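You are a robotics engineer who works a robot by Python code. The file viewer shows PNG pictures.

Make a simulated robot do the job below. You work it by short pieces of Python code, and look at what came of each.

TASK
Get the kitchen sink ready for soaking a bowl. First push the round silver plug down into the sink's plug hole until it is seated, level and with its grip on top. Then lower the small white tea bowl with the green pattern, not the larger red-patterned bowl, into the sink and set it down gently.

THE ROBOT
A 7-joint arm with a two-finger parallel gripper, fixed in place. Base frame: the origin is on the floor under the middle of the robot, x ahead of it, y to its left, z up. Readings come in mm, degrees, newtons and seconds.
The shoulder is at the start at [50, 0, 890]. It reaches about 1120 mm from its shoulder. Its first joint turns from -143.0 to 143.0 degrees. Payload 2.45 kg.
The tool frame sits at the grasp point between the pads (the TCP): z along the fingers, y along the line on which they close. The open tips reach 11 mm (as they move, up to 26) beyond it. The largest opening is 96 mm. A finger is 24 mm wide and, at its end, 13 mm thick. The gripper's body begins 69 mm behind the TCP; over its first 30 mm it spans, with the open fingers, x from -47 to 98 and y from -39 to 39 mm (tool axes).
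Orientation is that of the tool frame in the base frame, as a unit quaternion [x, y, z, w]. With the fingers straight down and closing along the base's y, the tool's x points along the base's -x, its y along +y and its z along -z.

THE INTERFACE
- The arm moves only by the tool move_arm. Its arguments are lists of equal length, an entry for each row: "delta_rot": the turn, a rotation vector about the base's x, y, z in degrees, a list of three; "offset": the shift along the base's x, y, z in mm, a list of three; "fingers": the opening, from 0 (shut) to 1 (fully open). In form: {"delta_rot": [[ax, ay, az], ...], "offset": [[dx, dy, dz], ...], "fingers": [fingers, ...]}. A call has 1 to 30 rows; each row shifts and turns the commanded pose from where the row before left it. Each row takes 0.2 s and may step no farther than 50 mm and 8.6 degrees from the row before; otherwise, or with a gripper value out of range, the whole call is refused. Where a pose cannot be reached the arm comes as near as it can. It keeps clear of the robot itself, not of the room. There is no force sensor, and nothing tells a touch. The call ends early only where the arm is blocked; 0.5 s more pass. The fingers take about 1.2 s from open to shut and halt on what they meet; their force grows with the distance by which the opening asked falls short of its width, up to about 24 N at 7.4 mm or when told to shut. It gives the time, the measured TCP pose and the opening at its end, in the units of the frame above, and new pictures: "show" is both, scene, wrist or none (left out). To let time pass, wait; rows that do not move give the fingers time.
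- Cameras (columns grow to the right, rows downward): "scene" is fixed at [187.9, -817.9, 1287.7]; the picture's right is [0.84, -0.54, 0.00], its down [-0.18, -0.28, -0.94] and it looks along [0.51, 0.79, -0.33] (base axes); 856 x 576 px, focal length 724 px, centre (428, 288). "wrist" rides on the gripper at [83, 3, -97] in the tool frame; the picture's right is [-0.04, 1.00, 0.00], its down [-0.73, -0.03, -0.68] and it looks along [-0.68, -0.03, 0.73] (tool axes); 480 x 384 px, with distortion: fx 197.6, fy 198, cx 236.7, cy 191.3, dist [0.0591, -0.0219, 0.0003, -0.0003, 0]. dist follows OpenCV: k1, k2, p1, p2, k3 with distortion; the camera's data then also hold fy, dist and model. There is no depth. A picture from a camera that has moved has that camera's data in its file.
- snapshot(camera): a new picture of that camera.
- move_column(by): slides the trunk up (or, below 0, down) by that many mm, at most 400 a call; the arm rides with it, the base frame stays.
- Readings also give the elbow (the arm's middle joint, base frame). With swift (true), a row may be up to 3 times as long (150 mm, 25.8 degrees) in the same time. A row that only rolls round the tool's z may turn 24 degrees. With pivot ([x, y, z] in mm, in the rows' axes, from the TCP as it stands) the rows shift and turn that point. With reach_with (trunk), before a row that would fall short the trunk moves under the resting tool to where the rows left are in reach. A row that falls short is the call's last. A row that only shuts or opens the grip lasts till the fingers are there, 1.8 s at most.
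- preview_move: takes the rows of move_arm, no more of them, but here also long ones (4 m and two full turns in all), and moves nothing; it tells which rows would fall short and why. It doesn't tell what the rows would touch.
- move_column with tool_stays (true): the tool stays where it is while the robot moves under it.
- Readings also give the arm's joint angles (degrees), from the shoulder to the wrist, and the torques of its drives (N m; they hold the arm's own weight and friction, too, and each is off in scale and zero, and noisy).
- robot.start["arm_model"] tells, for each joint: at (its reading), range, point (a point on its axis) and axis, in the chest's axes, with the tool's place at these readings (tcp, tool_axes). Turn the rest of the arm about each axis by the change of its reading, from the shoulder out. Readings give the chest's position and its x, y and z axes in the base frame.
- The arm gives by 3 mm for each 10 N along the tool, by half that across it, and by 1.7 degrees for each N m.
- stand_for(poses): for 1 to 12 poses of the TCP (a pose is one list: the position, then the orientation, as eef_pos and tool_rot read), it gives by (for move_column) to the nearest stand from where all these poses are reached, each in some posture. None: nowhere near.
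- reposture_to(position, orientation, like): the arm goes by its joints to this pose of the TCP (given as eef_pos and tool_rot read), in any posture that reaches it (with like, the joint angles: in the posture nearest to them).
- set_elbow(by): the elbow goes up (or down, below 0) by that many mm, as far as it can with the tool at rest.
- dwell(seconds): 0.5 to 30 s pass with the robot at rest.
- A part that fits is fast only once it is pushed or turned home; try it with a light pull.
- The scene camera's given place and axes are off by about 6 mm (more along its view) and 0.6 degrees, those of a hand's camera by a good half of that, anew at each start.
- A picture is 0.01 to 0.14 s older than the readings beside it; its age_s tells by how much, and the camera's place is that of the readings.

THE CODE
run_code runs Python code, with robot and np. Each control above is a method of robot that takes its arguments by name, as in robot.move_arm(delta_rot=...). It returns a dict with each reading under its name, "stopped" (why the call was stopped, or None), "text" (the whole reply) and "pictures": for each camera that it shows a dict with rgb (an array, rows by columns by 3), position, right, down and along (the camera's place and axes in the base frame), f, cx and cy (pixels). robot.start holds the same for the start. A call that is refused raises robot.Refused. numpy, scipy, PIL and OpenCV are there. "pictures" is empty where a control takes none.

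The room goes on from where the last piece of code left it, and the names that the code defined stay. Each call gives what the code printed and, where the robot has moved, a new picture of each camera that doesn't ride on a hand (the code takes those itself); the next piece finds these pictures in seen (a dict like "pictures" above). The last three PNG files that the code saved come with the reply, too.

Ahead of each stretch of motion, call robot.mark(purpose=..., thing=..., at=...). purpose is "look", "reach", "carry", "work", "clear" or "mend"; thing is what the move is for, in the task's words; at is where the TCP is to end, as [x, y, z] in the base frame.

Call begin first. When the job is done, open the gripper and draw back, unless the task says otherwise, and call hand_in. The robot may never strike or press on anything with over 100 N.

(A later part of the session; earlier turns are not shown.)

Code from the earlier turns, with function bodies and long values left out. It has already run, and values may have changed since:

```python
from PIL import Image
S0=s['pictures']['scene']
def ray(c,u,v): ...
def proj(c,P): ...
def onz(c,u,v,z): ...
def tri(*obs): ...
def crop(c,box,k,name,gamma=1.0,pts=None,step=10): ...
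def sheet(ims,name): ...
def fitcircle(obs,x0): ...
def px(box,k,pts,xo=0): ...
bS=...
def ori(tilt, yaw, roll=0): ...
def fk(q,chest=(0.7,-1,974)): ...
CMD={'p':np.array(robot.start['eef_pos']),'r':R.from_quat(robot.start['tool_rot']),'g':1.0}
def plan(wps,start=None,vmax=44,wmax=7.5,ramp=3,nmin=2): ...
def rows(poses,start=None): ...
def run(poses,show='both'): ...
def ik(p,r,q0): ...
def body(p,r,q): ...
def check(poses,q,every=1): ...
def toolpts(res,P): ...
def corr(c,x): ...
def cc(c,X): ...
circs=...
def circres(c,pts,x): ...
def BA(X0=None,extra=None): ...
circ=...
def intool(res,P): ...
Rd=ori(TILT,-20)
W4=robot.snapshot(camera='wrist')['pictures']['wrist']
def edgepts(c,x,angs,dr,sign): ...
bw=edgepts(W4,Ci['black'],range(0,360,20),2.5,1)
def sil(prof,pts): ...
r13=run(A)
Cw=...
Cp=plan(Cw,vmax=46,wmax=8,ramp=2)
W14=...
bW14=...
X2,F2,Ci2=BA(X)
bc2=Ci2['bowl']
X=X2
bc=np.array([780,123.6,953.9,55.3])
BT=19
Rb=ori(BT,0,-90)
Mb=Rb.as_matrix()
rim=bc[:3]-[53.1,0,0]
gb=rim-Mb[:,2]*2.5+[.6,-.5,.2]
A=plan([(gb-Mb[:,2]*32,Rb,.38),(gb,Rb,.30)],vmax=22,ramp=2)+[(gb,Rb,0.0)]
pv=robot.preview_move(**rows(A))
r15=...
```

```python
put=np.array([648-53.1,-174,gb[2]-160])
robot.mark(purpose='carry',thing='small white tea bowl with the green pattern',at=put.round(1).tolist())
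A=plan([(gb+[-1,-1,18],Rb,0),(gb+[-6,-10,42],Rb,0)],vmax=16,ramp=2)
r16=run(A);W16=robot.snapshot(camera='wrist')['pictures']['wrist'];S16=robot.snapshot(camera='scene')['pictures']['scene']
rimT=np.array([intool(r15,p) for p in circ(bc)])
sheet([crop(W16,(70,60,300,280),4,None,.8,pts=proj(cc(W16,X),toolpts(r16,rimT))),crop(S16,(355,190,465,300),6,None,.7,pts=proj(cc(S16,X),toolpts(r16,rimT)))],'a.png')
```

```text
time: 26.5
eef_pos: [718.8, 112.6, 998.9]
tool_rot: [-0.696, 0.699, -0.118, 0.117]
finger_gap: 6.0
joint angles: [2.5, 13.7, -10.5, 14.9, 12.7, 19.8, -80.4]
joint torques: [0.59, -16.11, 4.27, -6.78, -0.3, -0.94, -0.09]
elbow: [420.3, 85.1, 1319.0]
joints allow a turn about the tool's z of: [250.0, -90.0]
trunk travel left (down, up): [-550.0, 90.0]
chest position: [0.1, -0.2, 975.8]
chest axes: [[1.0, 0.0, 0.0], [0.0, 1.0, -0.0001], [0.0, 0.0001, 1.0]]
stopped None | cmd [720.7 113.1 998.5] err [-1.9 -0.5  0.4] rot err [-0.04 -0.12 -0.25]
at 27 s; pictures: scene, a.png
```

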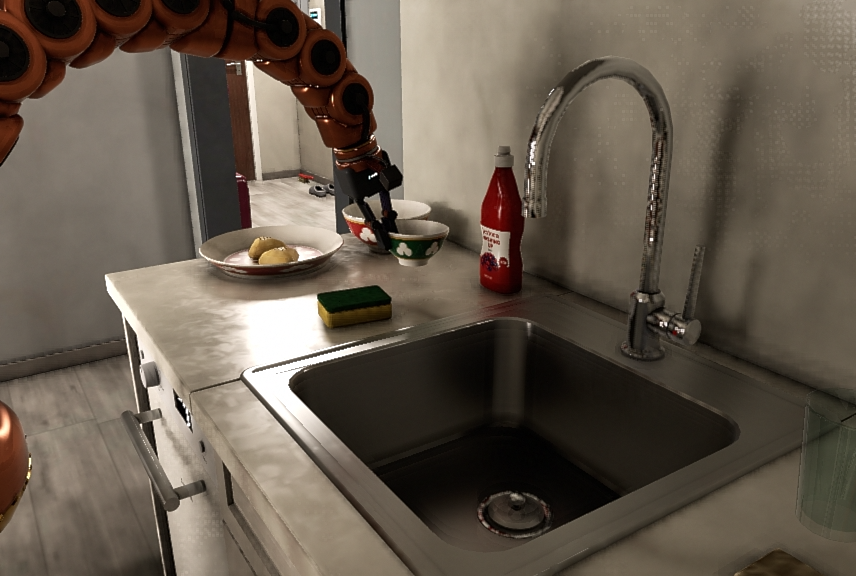

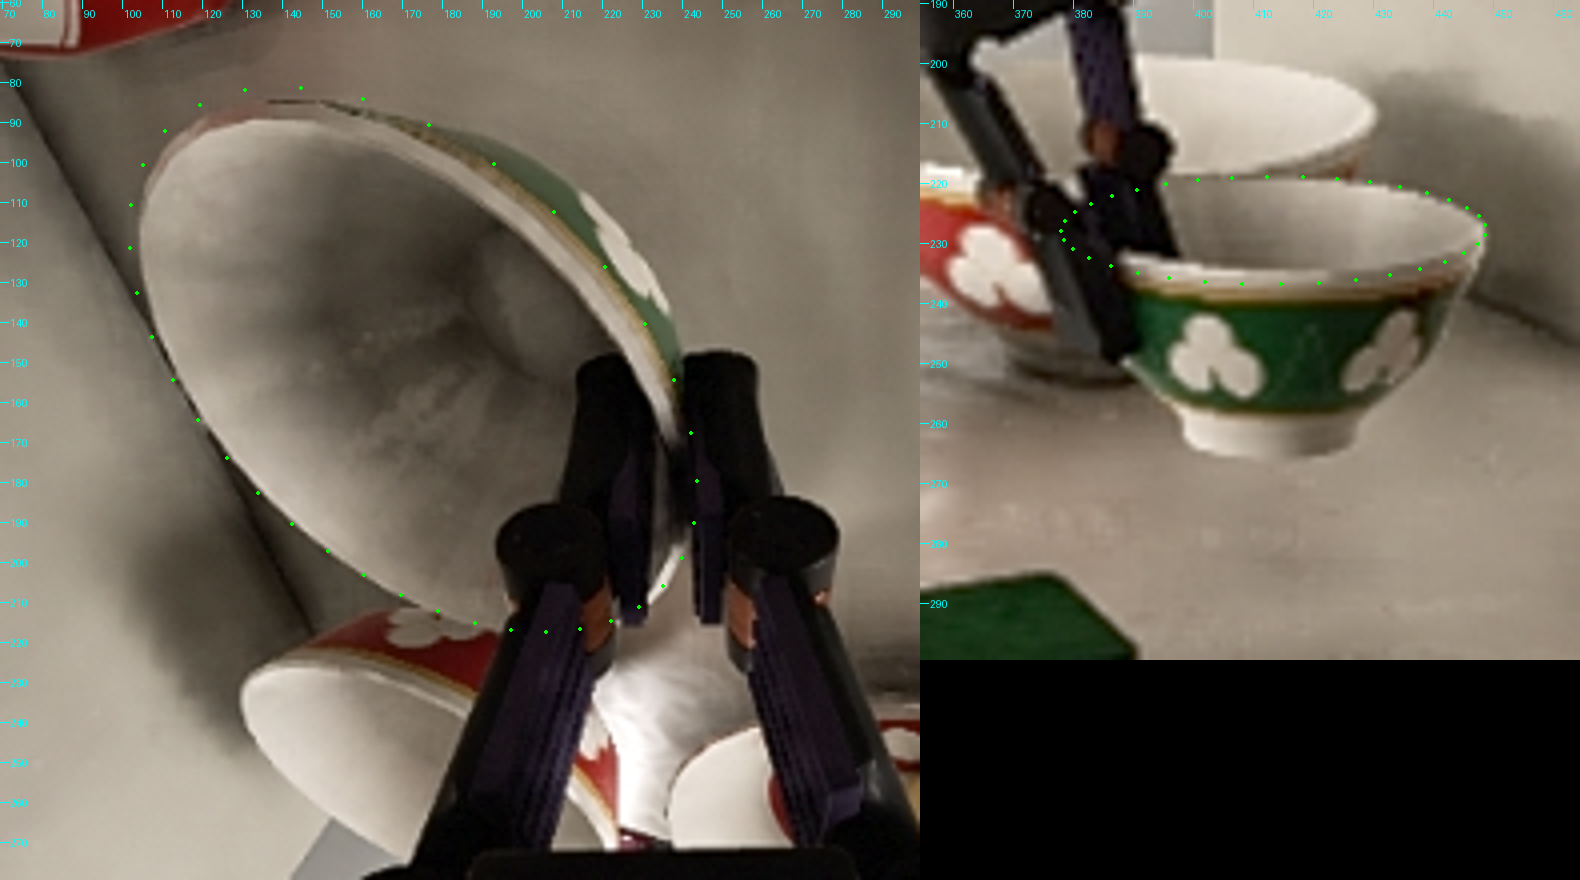

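```python
Rs=ori(21.3,0,-90)
put=np.array([596,-175,797.3])
A=plan([([680,0,1010],ori(20,0,-90),0),([625,-130,1000],Rs,0),([598,-174,930],Rs,0),(put+[0,0,60],Rs,0),(put+[0,0,18],Rs,0)],vmax=36,ramp=3)
q=check(A,np.array(r16['joint angles']),every=2)
pv=robot.preview_move(**rows(A));print(len(A),pv['text'])
if 'every row is in reach' in pv['text']:
    robot.mark(purpose='carry',thing='small white tea bowl with the green pattern',at=put.round(1).tolist())
    r17=run(A);W17=robot.snapshot(camera='wrist')['pictures']['wrist'];S17=robot.snapshot(camera='scene')['pictures']['scene']
    crop(W17,(0,0,480,384),3,'w.png',.7,step=20)
    sheet([crop(S17,(340,370,570,550),5,None,.6)],'a.png')
```

```text
0 [ 718.  104. 1000.] q [  0.  16.  -8.   9.   6.  26. -77.] e 0.0 tap,bottle,rim [229. 120. 190.] elbow [ 418.   59. 1268.]
2 [ 701.   57. 1007.] q [  4.  14.  -7.  11.   9.  24. -83.] e 0.0 tap,bottle,rim [184. 125. 175.] elbow [ 406.   35. 1299.]
4 [ 677.   -8. 1010.] q [  8.  13.  -6.  14.  10.  21. -92.] e 0.0 tap,bottle,rim [125. 152. 145.] elbow [ 391.   -2. 1328.]
6 [ 651.  -73. 1007.] q [  13.   12.   -4.   17.   11.   19. -101.] e 0.0 tap,bottle,rim [ 80. 196. 128.] elbow [ 378.  -45. 1345.]
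8 [ 622. -135.  998.] q [  18.   11.   -2.   18.   10.   18. -111.] e 0.0 tap,bottle,rim [ 69. 250. 126.] elbow [ 363.  -92. 1352.]
10 [ 600. -172.  944.] q [  21.   13.    1.   19.   10.   15. -118.] e 0.0 tap,bottle,rim [ 98. 288.  95.] elbow [ 369. -131. 1327.]
12 [ 596. -175.  875.] q [  21.   16.    2.   20.   11.   12. -121.] e 0.0 tap,bottle,rim [114. 293.  53.] elbow [ 391. -148. 1279.]
14 [ 596. -175.  825.] q [  21.   18.    2.   19.   11.   10. -124.] e 0.0 tap,bottle,rim [127. 293.  43.] elbow [ 405. -156. 1238.]
15 [ 596. -175.  815.] q [  20.   18.    3.   19.   12.   10. -124.] e 0.0 tap,bottle,rim [131. 293.  41.] elbow [ 408. -158. 1229.]
16 every row is in reach
time: 30.1
eef_pos: [595.3, -175.5, 816.1]
tool_rot: [0.695, -0.694, 0.132, -0.132]
finger_gap: 6.0
joint angles: [17.7, 13.1, 6.5, 27.3, -0.7, 3.8, -116.9]
joint torques: [0.58, -14.78, -1.44, -4.95, 0.07, -0.63, -0.12]
elbow: [387.4, -156.2, 1249.1]
joints allow a turn about the tool's z of: [340.0, -100.0]
trunk travel left (down, up): [-550.0, 90.0]
chest position: [-0.0, -0.7, 972.9]
chest axes: [[1.0, 0.0, 0.0], [0.0, 1.0, 0.0], [0.0, 0.0, 1.0]]
stopped None | cmd [ 596.  -175.   815.3] err [-0.7 -0.5  0.8] rot err [-0.01 -0.22  0.08]
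at 30 s; pictures: scene, w.png, a.png
```

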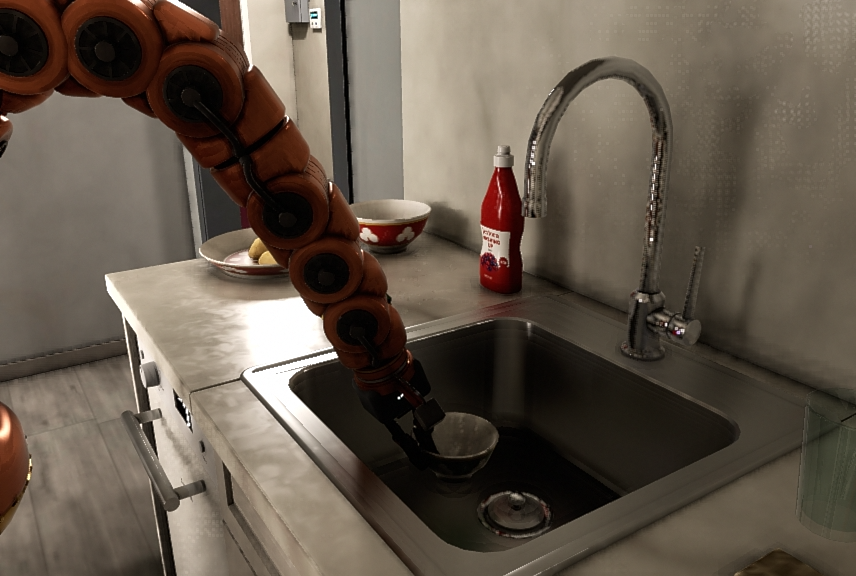

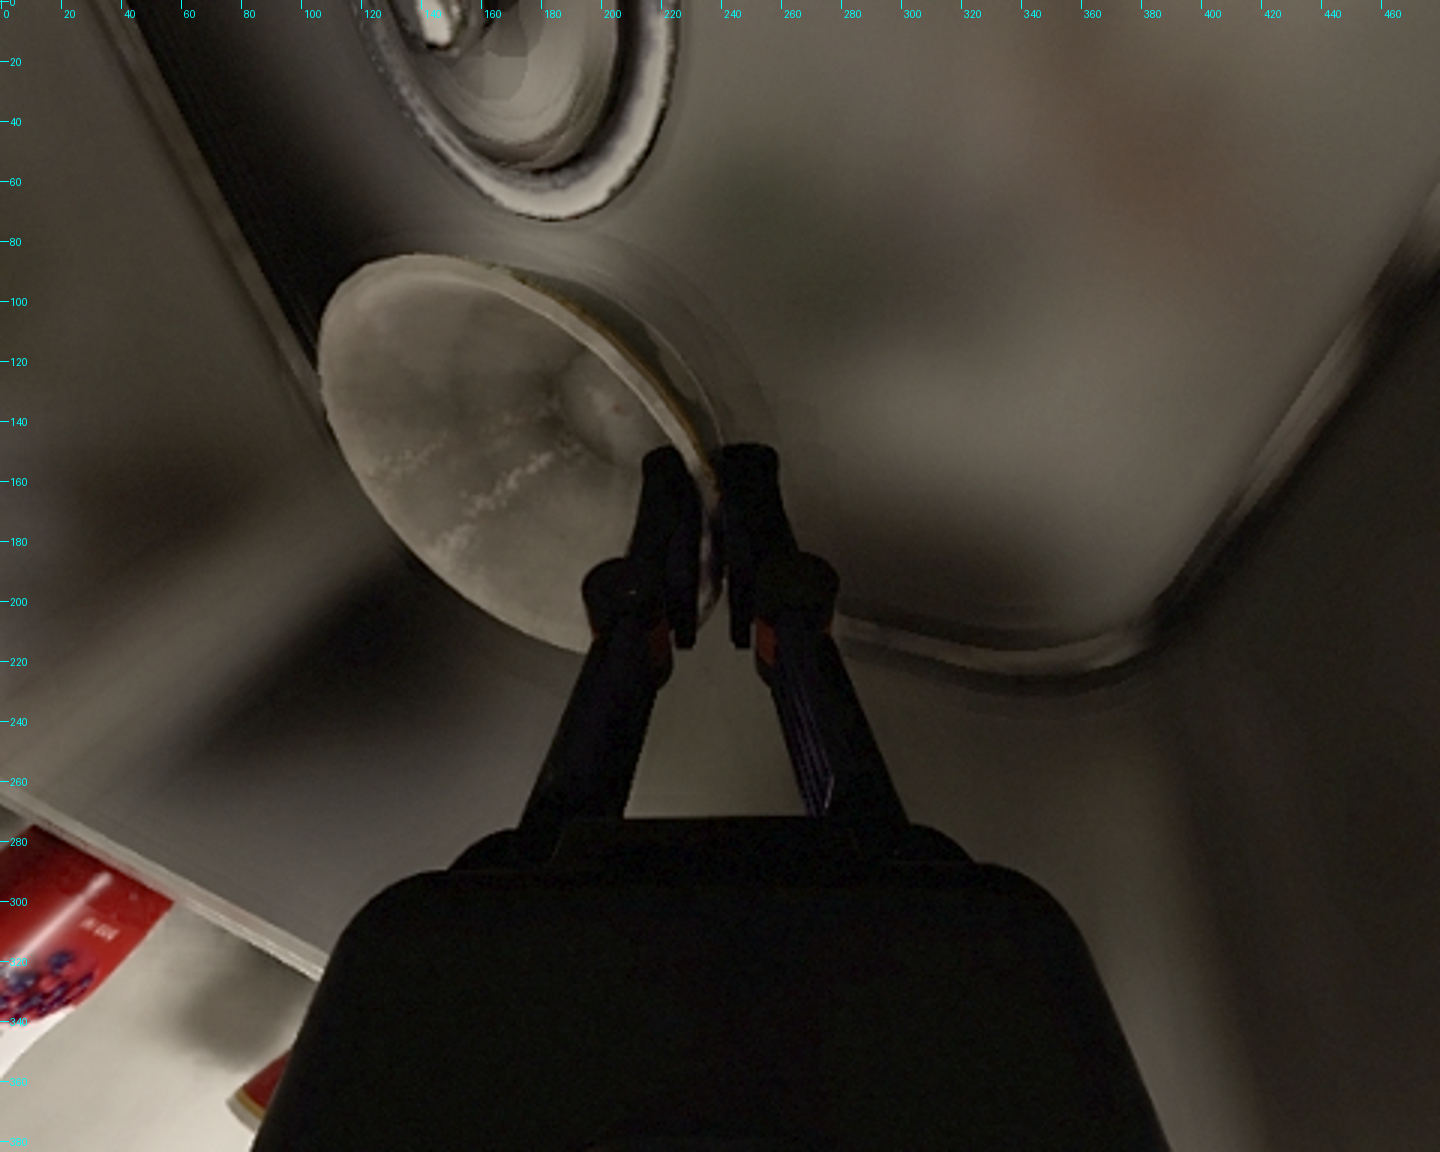

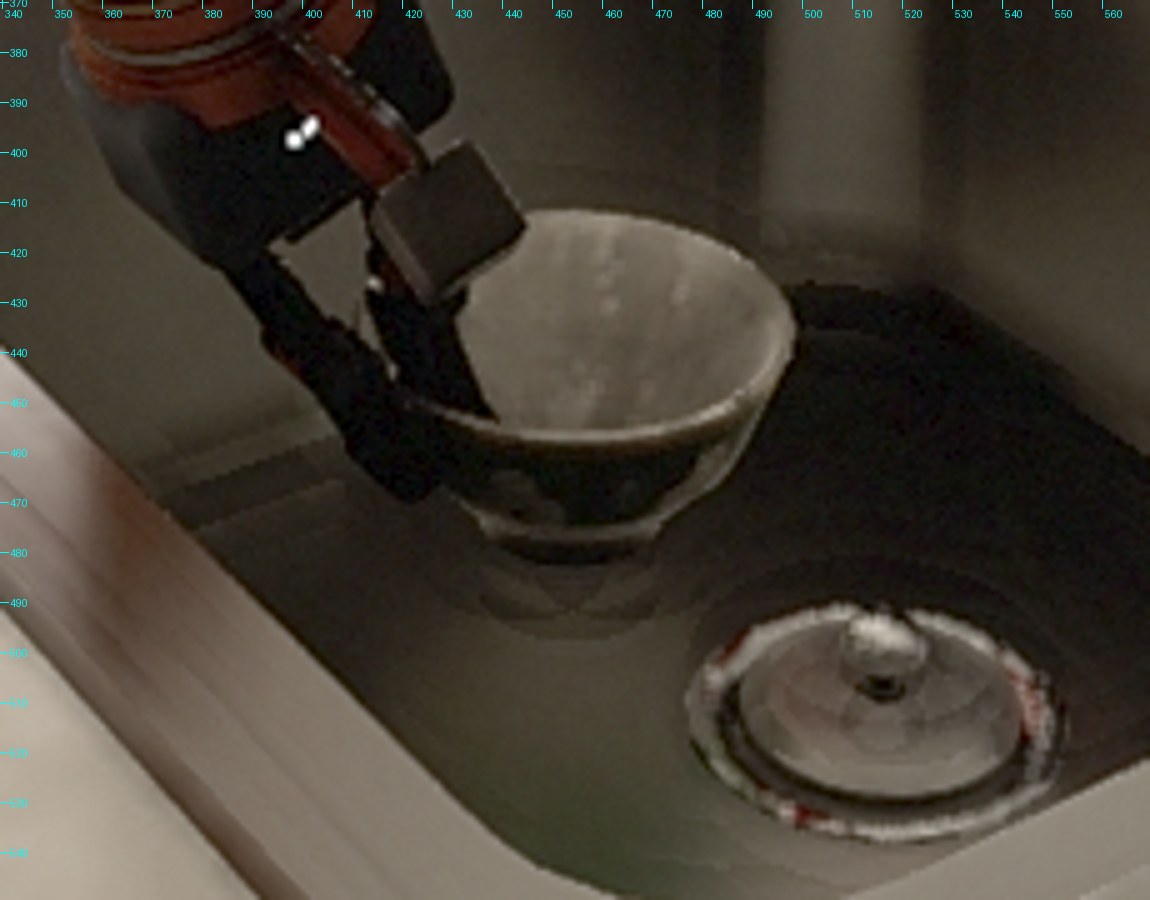

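```python
robot.mark(purpose='carry',thing='small white tea bowl with the green pattern',at=put.round(1).tolist())
A=[(put+[0,0,h],Rs,0) for h in (13.5,9.5,6.2,3.6,1.6,0,-1)]
r18=run(A);W18=robot.snapshot(camera='wrist')['pictures']['wrist'];S18=robot.snapshot(camera='scene')['pictures']['scene']
sheet([crop(W18,(70,40,300,260),4,None,.7),crop(S18,(390,400,520,520),6,None,.6)],'a.png')
```

```text
time: 31.8
eef_pos: [595.4, -175.1, 797.6]
tool_rot: [-0.694, 0.695, -0.132, 0.133]
finger_gap: 6.0
joint angles: [17.4, 13.9, 7.0, 27.4, -1.4, 2.9, -117.1]
joint torques: [0.32, -12.84, -1.58, -2.21, 0.1, 0.05, -0.09]
elbow: [393.5, -163.6, 1233.5]
joints allow a turn about the tool's z of: [340.0, -100.0]
trunk travel left (down, up): [-550.0, 90.0]
chest position: [-0.0, -0.7, 973.0]
chest axes: [[1.0, 0.0, 0.0], [0.0, 1.0, 0.0], [0.0, 0.0, 1.0]]
stopped None | cmd [ 596.  -175.   796.3] err [-0.6 -0.1  1.3] rot err [ 0.09 -0.3  -0.06]
at 32 s; pictures: scene, a.png
```

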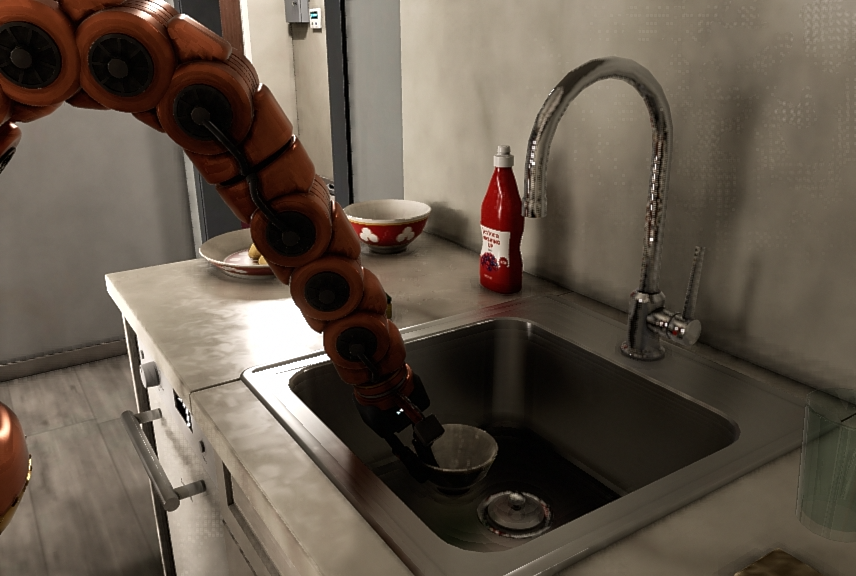

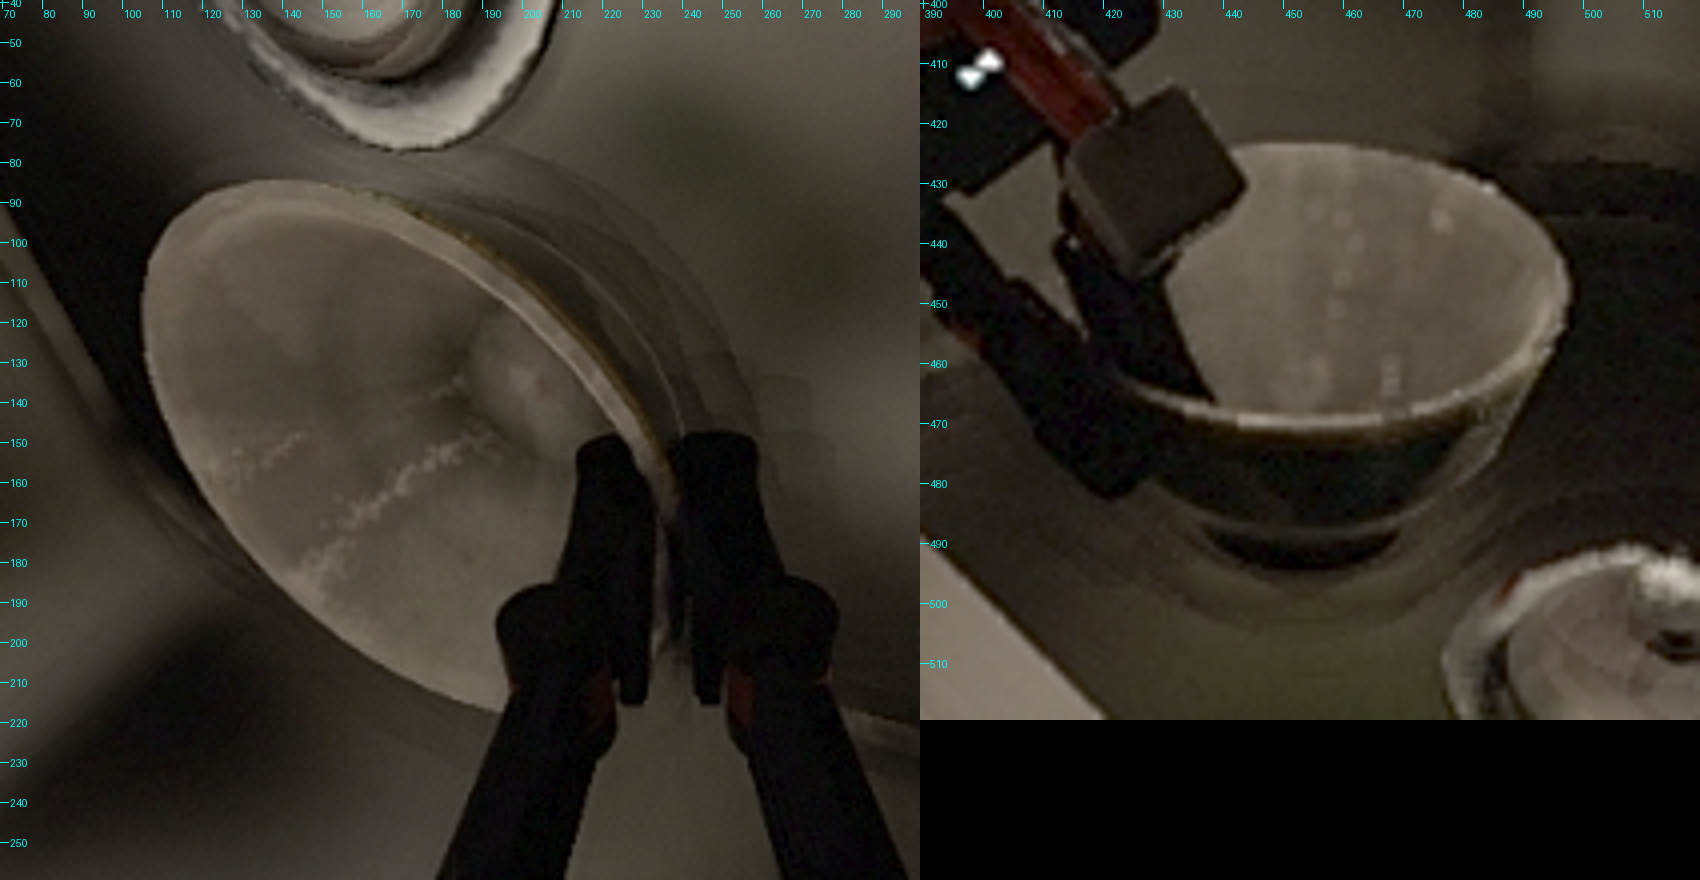

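```python
Ms=Rs.as_matrix();p2=CMD['p'].copy();end=np.array([540,-175,1020.])
robot.mark(purpose='clear',thing='small white tea bowl with the green pattern',at=end.tolist())
st={'p':p2,'r':Rs,'g':.33}
up=plan([(p2-Ms[:,2]*42,Rs,.33),([574,-175,915],Rs,.7),(end,Rs,1.0)],start=st,vmax=38,ramp=3)
A=[(p2,Rs,.14),(p2,Rs,.33)]+up
q=check(up,np.array(r18['joint angles']),every=2);print([round(a[2],2) for a in up])
pv=robot.preview_move(**rows(A));print(len(A),pv['text'])
if 'every row is in reach' in pv['text']:
    r19=run(A);W19=robot.snapshot(camera='wrist')['pictures']['wrist'];S19=robot.snapshot(camera='scene')['pictures']['scene']
    crop(W19,(0,0,480,384),3,'w.png',.7,step=20)
    sheet([crop(S19,(390,400,570,550),7,None,.6)],'a.png')
    d=np.abs(S19['rgb'].astype(int)-S0['rgb']).sum(2);Image.fromarray(np.clip(d*2,0,255).astype(np.uint8)).save('c.png')
```

```text
0 [ 591. -175.  806.] q [  15.   18.    7.   19.    4.   10. -122.] e 0.0 tap,bottle,rim [136. 298.  34.] elbow [ 406. -161. 1221.]
2 [ 579. -175.  855.] q [  17.   16.    6.   20.    2.   10. -120.] e 0.0 tap,bottle,rim [133. 308.  40.] elbow [ 389. -160. 1269.]
4 [ 572. -175.  927.] q [  18.   13.    5.   21.    2.   12. -117.] e 0.0 tap,bottle,rim [129. 313.  76.] elbow [ 360. -148. 1327.]
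6 [ 553. -175.  992.] q [  19.   10.    5.   22.    1.   14. -116.] e 0.0 tap,bottle,rim [126. 330. 122.] elbow [ 323. -138. 1376.]
8 [ 540. -175. 1020.] q [  20.    8.    5.   22.    1.   15. -116.] e 0.0 tap,bottle,rim [133. 341. 146.] elbow [ 302. -134. 1396.]
[0.33, 0.33, 0.38, 0.58, 0.74, 0.86, 0.94, 0.98, 1.0]
11 every row is in reach
time: 35.1
eef_pos: [540.5, -175.5, 1019.5]
tool_rot: [-0.693, 0.697, -0.129, 0.132]
finger_gap: 94.7
joint angles: [21.8, 4.7, 3.5, 26.6, 3.2, 13.3, -116.5]
joint torques: [0.06, -11.68, -0.36, -4.67, 0.33, -0.34, -0.14]
elbow: [267.9, -117.9, 1390.9]
joints allow a turn about the tool's z of: [320.0, -90.0]
trunk travel left (down, up): [-550.0, 90.0]
chest position: [-0.0, -1.3, 975.4]
chest axes: [[1.0, 0.0, -0.0001], [0.0, 1.0, 0.0], [0.0001, 0.0, 1.0]]
stopped None | cmd [ 540. -175. 1020.] err [ 0.5 -0.5 -0.5] rot err [ 0.3   0.03 -0.27]
at 35 s; pictures: scene, w.png, a.png, c.png
```

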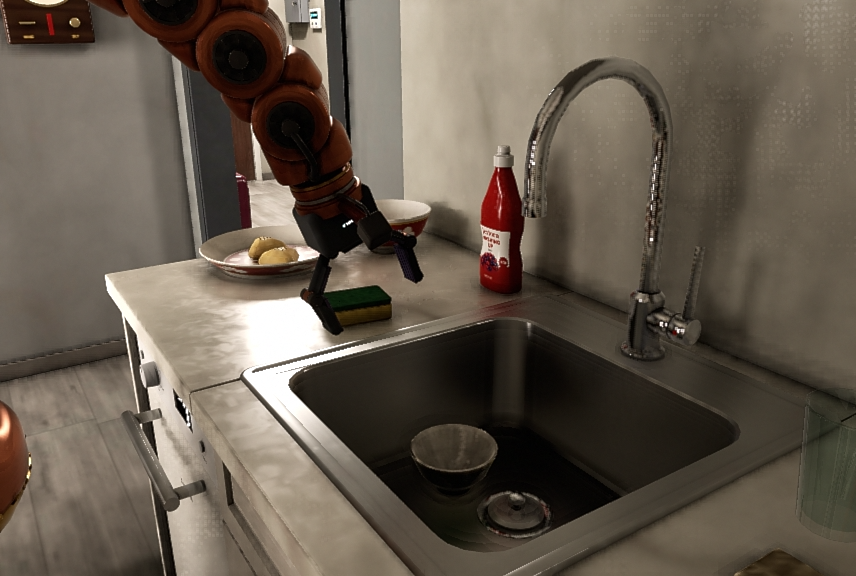

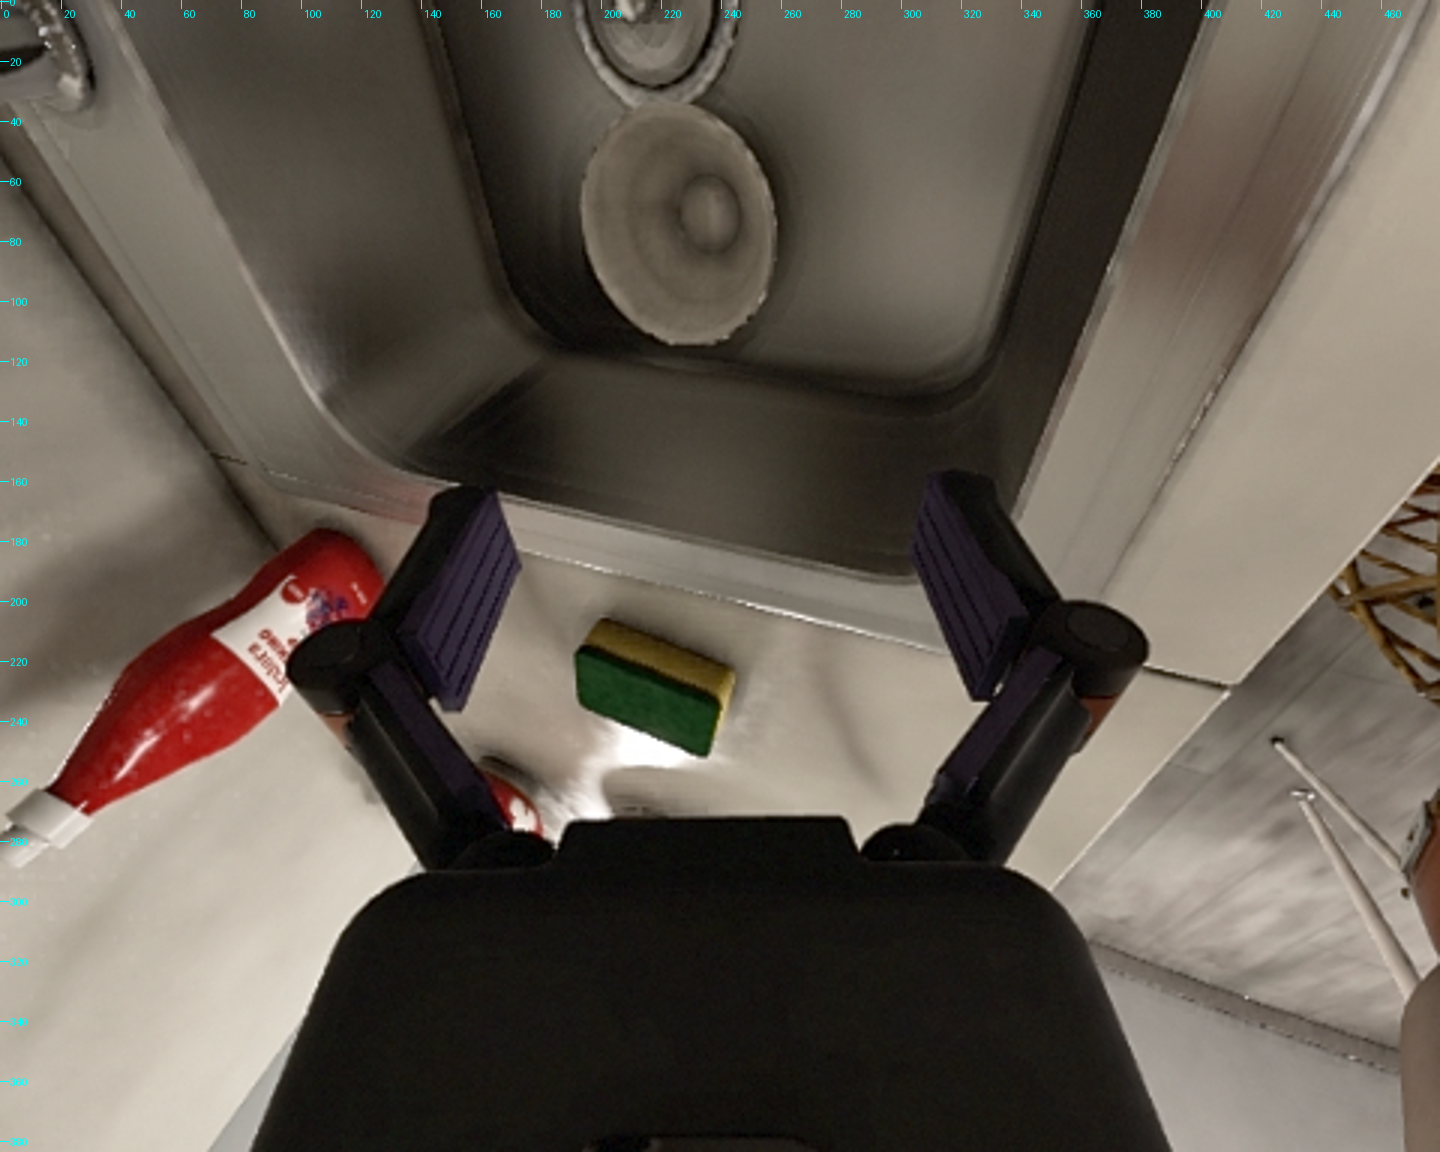

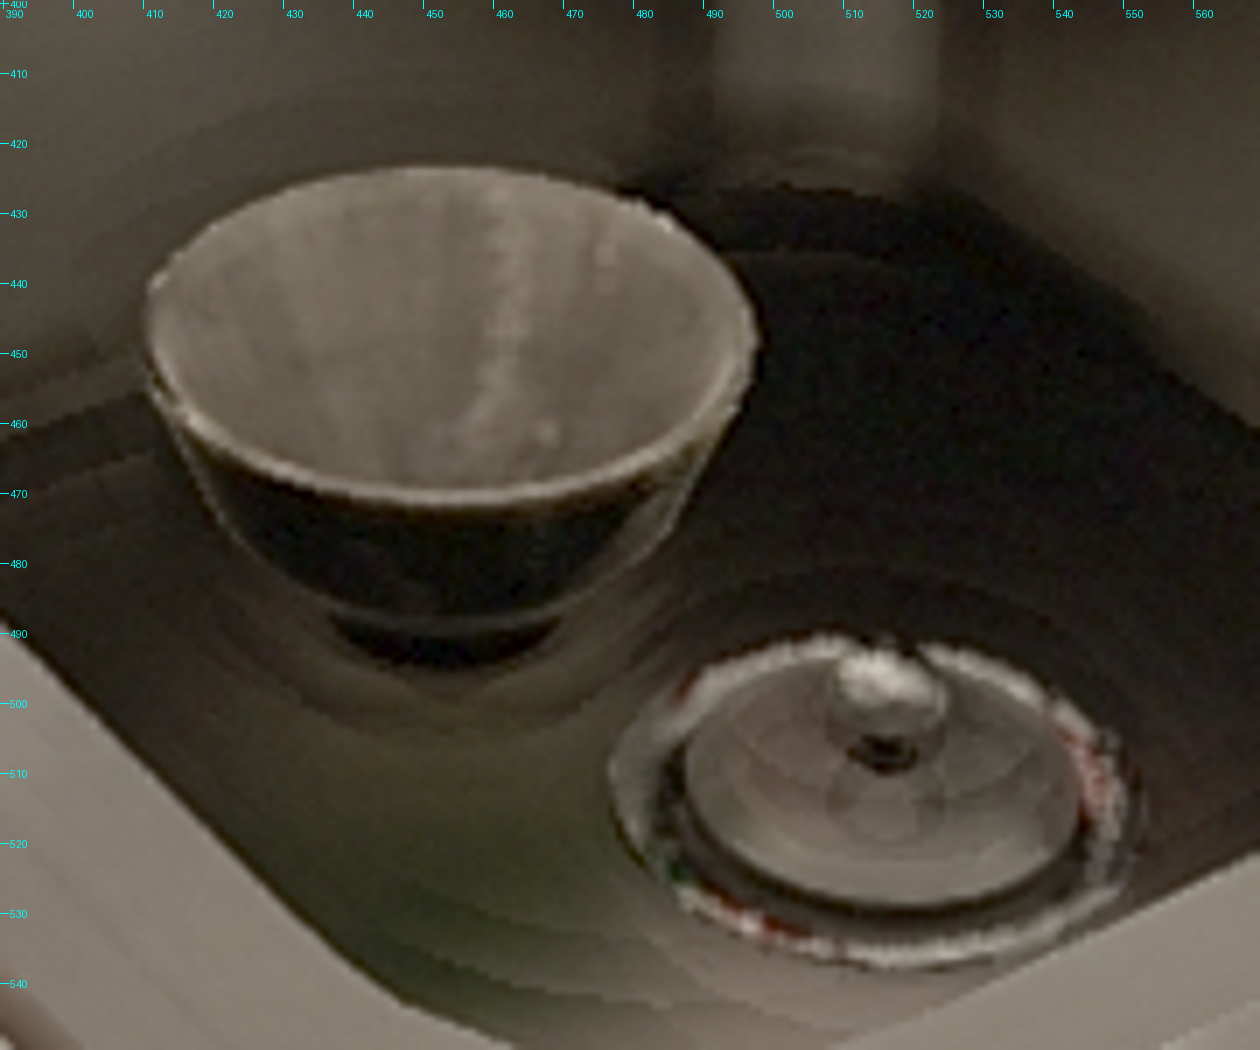

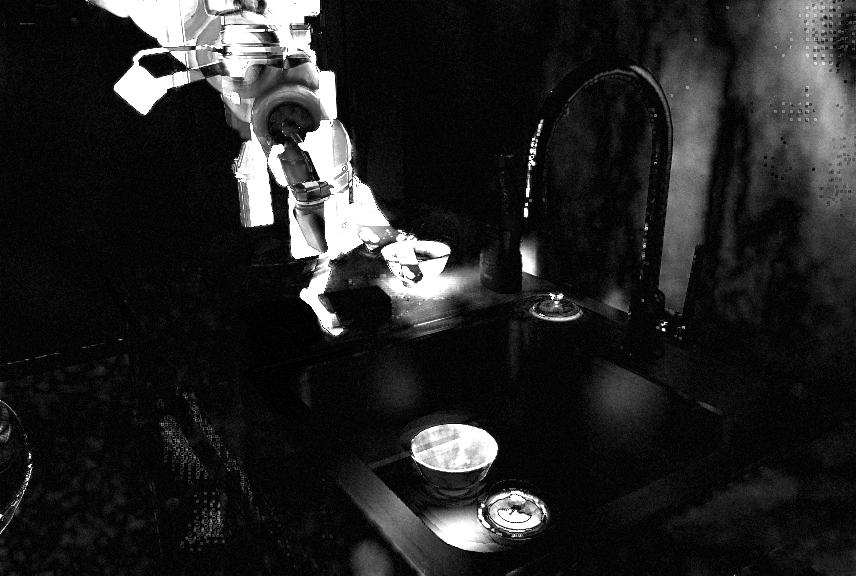

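Request:
hand_in()

```text
Handed in.
```

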